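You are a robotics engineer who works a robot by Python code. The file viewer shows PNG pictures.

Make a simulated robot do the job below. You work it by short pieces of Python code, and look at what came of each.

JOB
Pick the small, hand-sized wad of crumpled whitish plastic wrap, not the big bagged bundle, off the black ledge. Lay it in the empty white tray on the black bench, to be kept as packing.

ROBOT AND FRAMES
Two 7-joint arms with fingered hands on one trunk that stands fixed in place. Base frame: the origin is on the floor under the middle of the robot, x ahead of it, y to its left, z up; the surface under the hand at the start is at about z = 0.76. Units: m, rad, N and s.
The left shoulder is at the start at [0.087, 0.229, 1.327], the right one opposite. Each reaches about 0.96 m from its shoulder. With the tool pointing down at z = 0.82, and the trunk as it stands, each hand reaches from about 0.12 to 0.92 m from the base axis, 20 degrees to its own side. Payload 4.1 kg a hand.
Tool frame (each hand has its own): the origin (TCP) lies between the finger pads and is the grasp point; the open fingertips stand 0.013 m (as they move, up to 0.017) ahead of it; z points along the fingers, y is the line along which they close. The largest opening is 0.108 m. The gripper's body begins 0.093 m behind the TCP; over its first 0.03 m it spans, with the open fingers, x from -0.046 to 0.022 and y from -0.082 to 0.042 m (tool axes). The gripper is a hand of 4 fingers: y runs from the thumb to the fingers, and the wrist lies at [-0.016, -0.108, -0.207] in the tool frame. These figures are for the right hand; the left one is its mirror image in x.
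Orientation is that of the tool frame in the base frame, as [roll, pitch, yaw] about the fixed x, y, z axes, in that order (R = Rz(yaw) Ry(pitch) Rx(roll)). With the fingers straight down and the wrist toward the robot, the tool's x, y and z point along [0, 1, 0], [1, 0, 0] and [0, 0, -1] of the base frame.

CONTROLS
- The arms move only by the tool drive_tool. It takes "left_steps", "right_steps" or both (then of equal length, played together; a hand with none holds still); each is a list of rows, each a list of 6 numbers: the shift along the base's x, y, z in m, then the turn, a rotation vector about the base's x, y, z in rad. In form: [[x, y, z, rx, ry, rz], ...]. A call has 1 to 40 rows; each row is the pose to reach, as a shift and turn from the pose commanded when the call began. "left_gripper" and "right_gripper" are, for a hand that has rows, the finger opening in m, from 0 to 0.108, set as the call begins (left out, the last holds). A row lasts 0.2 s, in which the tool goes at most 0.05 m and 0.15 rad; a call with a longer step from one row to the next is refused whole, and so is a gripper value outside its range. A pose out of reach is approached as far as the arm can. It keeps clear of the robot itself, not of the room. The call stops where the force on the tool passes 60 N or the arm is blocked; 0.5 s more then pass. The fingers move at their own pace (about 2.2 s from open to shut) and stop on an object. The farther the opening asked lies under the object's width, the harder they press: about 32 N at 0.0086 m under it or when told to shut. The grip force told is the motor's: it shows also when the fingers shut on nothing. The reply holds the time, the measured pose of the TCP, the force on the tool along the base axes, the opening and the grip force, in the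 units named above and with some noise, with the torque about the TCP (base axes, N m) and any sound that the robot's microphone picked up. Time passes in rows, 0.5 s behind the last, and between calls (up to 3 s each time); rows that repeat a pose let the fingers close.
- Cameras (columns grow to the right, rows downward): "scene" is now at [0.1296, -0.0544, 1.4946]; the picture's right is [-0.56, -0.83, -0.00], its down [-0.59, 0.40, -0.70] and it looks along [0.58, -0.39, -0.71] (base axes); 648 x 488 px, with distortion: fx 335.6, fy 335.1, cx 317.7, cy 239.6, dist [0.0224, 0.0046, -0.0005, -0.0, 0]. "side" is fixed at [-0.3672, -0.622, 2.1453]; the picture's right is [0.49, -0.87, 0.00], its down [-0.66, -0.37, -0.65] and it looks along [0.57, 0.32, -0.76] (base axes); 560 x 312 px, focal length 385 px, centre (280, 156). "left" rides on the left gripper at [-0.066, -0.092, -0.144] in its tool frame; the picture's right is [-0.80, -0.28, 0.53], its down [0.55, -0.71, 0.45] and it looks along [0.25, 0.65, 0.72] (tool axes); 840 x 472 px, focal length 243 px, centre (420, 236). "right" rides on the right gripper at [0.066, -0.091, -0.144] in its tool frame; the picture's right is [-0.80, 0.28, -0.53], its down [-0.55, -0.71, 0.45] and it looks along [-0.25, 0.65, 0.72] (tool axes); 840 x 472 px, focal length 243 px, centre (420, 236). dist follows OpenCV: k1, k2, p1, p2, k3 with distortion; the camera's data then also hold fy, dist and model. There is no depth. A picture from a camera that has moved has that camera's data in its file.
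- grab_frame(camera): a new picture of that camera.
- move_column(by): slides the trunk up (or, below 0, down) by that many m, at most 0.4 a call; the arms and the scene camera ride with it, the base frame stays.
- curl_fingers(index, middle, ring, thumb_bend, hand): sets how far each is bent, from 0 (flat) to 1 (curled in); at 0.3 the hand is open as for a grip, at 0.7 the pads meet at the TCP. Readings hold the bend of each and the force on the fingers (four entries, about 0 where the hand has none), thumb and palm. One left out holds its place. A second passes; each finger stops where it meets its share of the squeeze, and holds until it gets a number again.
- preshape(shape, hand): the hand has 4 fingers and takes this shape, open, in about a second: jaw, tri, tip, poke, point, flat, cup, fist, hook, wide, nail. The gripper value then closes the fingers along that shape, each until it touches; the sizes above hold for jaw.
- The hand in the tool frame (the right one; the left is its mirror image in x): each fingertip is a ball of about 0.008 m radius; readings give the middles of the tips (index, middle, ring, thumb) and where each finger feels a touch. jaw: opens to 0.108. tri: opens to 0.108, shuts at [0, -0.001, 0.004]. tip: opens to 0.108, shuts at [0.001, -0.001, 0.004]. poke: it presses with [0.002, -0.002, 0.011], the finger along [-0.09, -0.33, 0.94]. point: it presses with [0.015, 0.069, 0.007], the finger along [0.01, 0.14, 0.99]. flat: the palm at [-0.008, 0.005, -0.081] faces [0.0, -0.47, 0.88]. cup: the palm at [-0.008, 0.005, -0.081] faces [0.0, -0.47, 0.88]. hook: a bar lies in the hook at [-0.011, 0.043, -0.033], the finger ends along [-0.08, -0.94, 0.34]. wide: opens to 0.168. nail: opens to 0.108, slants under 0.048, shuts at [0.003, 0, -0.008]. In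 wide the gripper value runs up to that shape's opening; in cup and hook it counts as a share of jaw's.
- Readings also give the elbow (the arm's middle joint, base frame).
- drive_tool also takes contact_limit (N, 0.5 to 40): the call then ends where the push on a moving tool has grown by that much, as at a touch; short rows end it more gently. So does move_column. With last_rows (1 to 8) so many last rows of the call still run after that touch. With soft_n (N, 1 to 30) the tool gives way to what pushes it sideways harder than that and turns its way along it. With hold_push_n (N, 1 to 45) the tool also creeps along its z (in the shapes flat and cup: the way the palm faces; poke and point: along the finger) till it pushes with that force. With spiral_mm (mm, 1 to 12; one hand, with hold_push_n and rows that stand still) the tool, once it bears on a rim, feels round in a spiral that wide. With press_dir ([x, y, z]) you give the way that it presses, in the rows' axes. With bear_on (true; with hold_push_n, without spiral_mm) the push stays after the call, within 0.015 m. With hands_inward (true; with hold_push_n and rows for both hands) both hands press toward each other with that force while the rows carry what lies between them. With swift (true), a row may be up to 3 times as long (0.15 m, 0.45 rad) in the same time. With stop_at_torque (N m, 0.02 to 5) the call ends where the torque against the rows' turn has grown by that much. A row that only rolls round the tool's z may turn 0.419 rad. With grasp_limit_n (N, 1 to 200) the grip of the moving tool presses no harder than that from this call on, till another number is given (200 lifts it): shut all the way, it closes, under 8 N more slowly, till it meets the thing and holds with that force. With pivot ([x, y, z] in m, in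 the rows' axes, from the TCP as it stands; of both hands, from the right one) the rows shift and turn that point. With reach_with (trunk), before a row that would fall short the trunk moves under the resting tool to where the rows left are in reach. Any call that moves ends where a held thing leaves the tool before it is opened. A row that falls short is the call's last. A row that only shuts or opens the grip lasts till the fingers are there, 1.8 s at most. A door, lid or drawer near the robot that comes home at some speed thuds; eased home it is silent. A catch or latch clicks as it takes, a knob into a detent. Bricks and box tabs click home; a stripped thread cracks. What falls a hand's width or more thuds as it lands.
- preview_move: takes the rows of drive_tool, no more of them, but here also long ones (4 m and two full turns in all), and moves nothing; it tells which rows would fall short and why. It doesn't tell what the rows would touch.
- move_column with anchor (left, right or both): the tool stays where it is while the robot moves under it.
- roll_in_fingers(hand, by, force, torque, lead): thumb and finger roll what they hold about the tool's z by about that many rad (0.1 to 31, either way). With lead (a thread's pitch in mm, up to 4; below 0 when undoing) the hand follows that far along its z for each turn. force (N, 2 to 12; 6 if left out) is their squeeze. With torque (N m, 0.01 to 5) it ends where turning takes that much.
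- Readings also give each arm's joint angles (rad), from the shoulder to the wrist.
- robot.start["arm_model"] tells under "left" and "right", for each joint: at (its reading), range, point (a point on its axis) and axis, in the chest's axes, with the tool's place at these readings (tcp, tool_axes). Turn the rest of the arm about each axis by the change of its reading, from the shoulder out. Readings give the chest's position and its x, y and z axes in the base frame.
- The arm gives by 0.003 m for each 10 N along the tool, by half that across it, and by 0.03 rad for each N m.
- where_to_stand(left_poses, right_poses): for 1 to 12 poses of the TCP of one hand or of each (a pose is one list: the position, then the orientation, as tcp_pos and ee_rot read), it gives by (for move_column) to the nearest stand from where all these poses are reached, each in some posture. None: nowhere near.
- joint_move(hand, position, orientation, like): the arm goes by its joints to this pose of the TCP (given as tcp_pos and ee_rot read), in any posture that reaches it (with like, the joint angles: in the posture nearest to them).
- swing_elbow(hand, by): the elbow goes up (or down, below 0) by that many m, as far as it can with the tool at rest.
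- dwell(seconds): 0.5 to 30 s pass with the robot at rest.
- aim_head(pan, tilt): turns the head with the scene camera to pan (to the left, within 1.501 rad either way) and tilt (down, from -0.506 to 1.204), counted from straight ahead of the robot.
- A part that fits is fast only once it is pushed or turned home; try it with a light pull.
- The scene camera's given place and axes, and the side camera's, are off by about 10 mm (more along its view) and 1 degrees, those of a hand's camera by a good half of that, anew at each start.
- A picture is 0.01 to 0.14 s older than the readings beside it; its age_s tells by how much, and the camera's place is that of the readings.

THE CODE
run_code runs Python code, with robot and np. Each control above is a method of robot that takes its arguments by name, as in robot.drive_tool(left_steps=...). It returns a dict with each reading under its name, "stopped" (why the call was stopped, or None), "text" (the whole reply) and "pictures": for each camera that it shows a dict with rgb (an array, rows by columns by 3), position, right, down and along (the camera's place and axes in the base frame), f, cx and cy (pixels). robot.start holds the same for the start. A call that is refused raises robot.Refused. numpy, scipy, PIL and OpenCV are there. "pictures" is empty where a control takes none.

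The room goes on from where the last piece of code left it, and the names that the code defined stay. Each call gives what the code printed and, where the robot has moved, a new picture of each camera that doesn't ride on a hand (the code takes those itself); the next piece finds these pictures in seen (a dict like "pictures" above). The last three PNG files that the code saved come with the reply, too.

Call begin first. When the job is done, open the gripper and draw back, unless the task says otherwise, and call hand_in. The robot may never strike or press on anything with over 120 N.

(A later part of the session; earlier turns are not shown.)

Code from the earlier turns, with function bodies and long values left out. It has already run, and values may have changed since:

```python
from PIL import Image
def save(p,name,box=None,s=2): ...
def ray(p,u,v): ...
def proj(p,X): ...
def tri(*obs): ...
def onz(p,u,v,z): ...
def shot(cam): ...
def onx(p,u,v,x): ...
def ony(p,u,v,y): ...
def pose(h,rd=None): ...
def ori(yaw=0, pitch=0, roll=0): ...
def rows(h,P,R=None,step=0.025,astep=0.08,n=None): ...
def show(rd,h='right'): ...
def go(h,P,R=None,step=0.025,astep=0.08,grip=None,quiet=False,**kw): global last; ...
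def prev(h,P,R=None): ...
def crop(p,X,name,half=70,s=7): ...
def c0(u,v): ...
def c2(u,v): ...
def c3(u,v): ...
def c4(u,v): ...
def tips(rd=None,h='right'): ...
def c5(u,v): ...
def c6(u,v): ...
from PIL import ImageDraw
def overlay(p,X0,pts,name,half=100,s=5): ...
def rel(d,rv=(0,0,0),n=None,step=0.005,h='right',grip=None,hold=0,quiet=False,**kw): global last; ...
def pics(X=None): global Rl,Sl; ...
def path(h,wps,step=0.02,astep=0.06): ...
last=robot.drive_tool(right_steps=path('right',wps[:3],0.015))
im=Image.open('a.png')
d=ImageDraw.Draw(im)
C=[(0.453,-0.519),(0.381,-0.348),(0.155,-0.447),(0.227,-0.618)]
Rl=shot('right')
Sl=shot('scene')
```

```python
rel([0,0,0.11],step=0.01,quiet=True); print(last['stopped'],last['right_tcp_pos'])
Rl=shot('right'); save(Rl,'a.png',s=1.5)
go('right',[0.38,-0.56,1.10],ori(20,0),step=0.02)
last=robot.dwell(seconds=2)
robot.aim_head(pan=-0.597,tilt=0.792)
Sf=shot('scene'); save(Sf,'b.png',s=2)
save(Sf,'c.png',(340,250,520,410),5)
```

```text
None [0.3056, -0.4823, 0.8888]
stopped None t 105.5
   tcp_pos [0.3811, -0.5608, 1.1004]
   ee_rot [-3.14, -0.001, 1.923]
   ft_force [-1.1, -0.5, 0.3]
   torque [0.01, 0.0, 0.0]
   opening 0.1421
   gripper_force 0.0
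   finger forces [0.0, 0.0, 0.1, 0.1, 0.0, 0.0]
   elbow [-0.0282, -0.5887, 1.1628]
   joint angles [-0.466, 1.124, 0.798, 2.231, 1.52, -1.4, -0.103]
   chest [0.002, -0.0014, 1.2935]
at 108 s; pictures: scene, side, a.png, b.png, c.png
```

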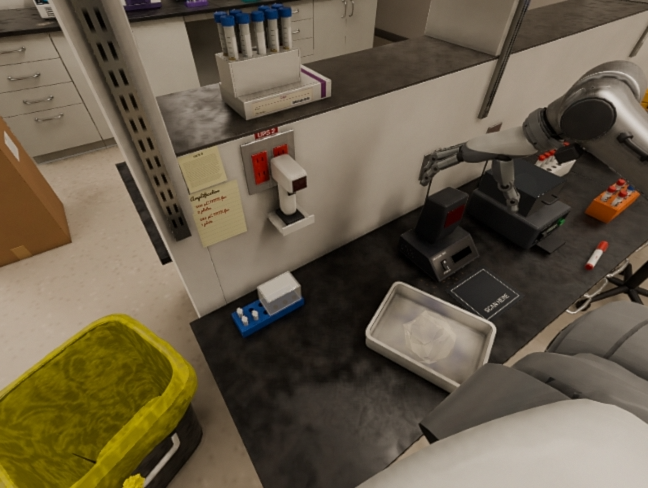

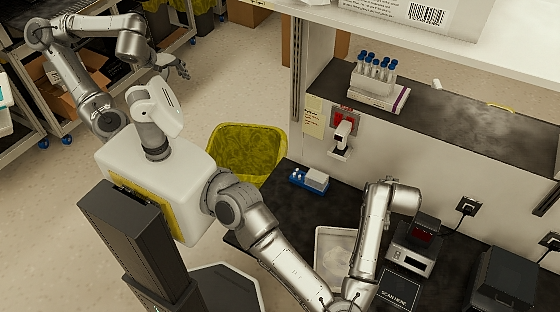

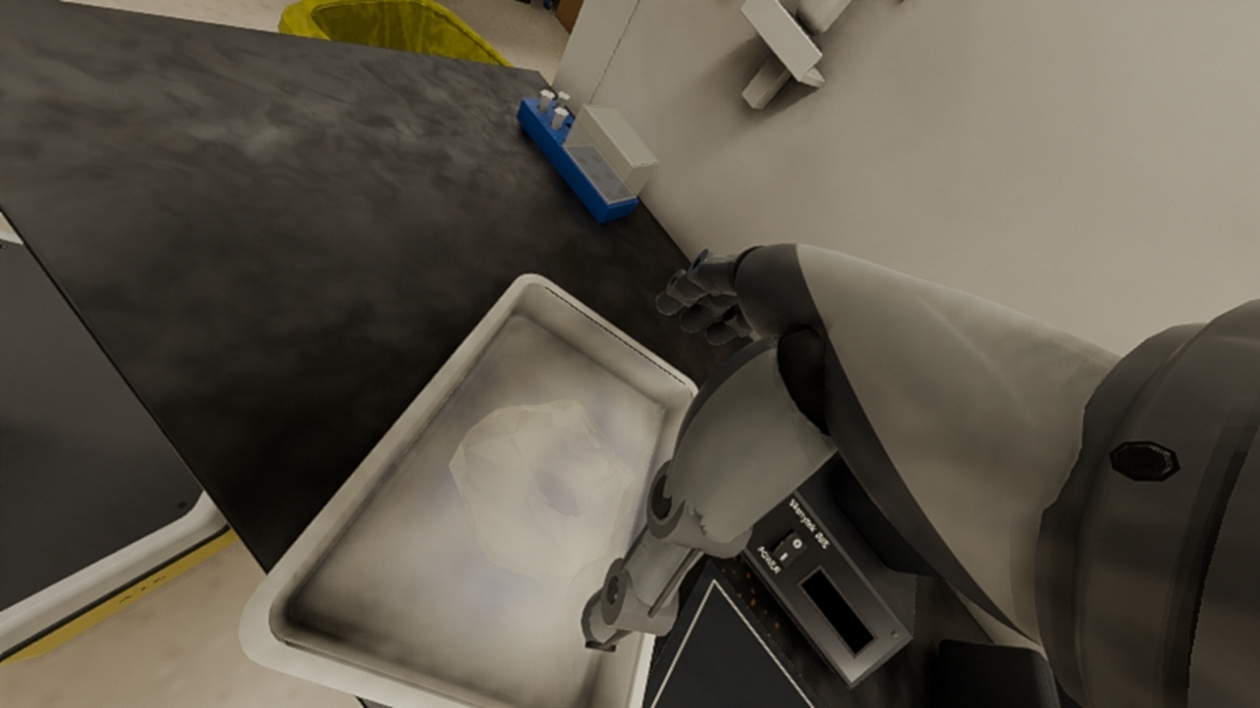

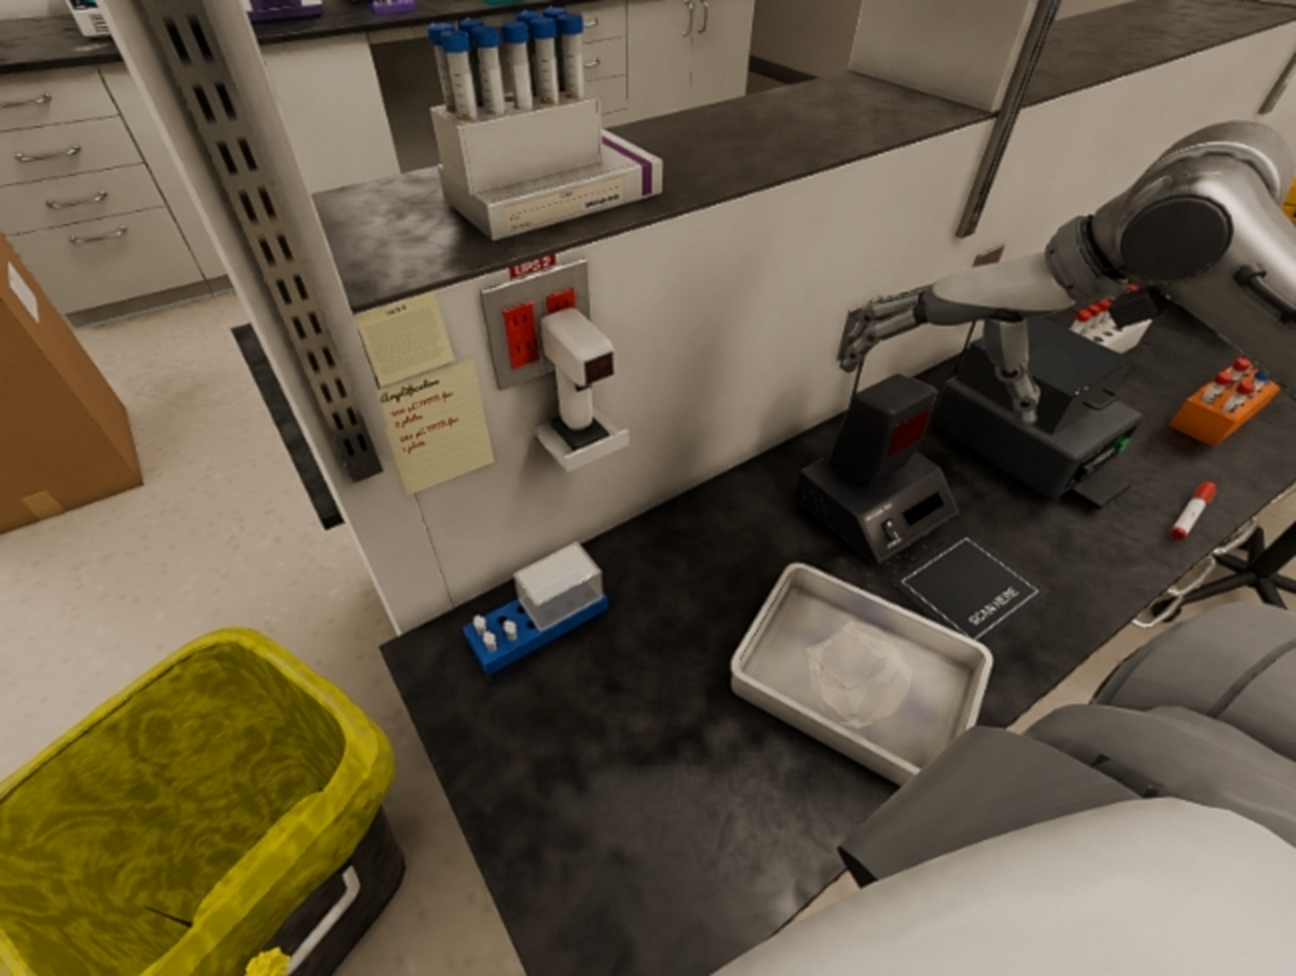

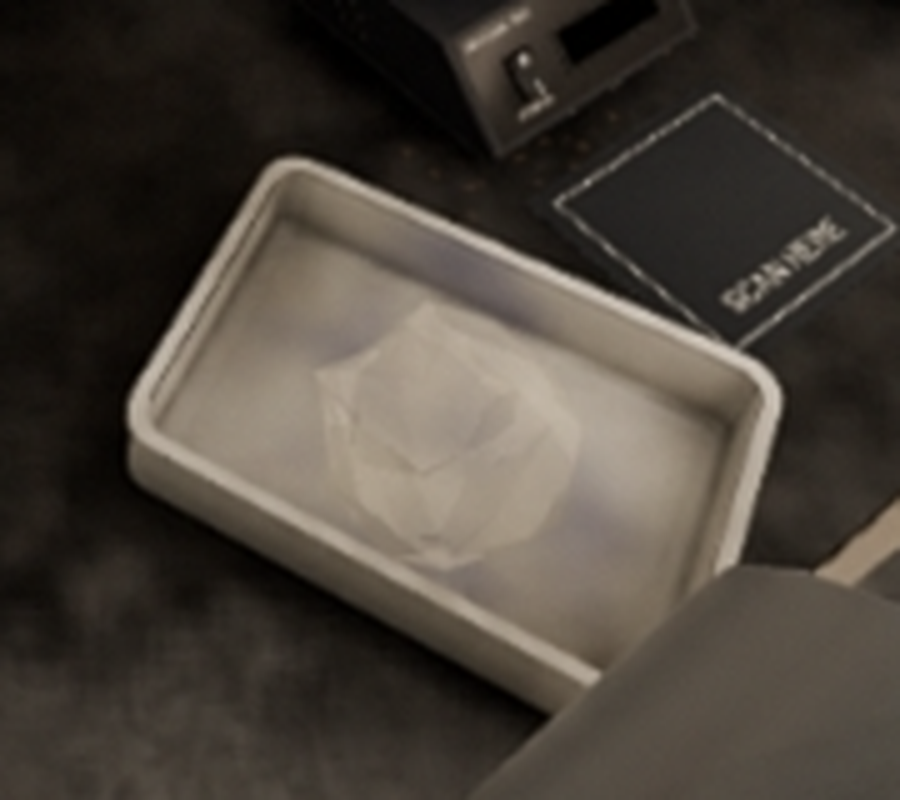

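Request:
hand_in()

```text
Handed in.
```

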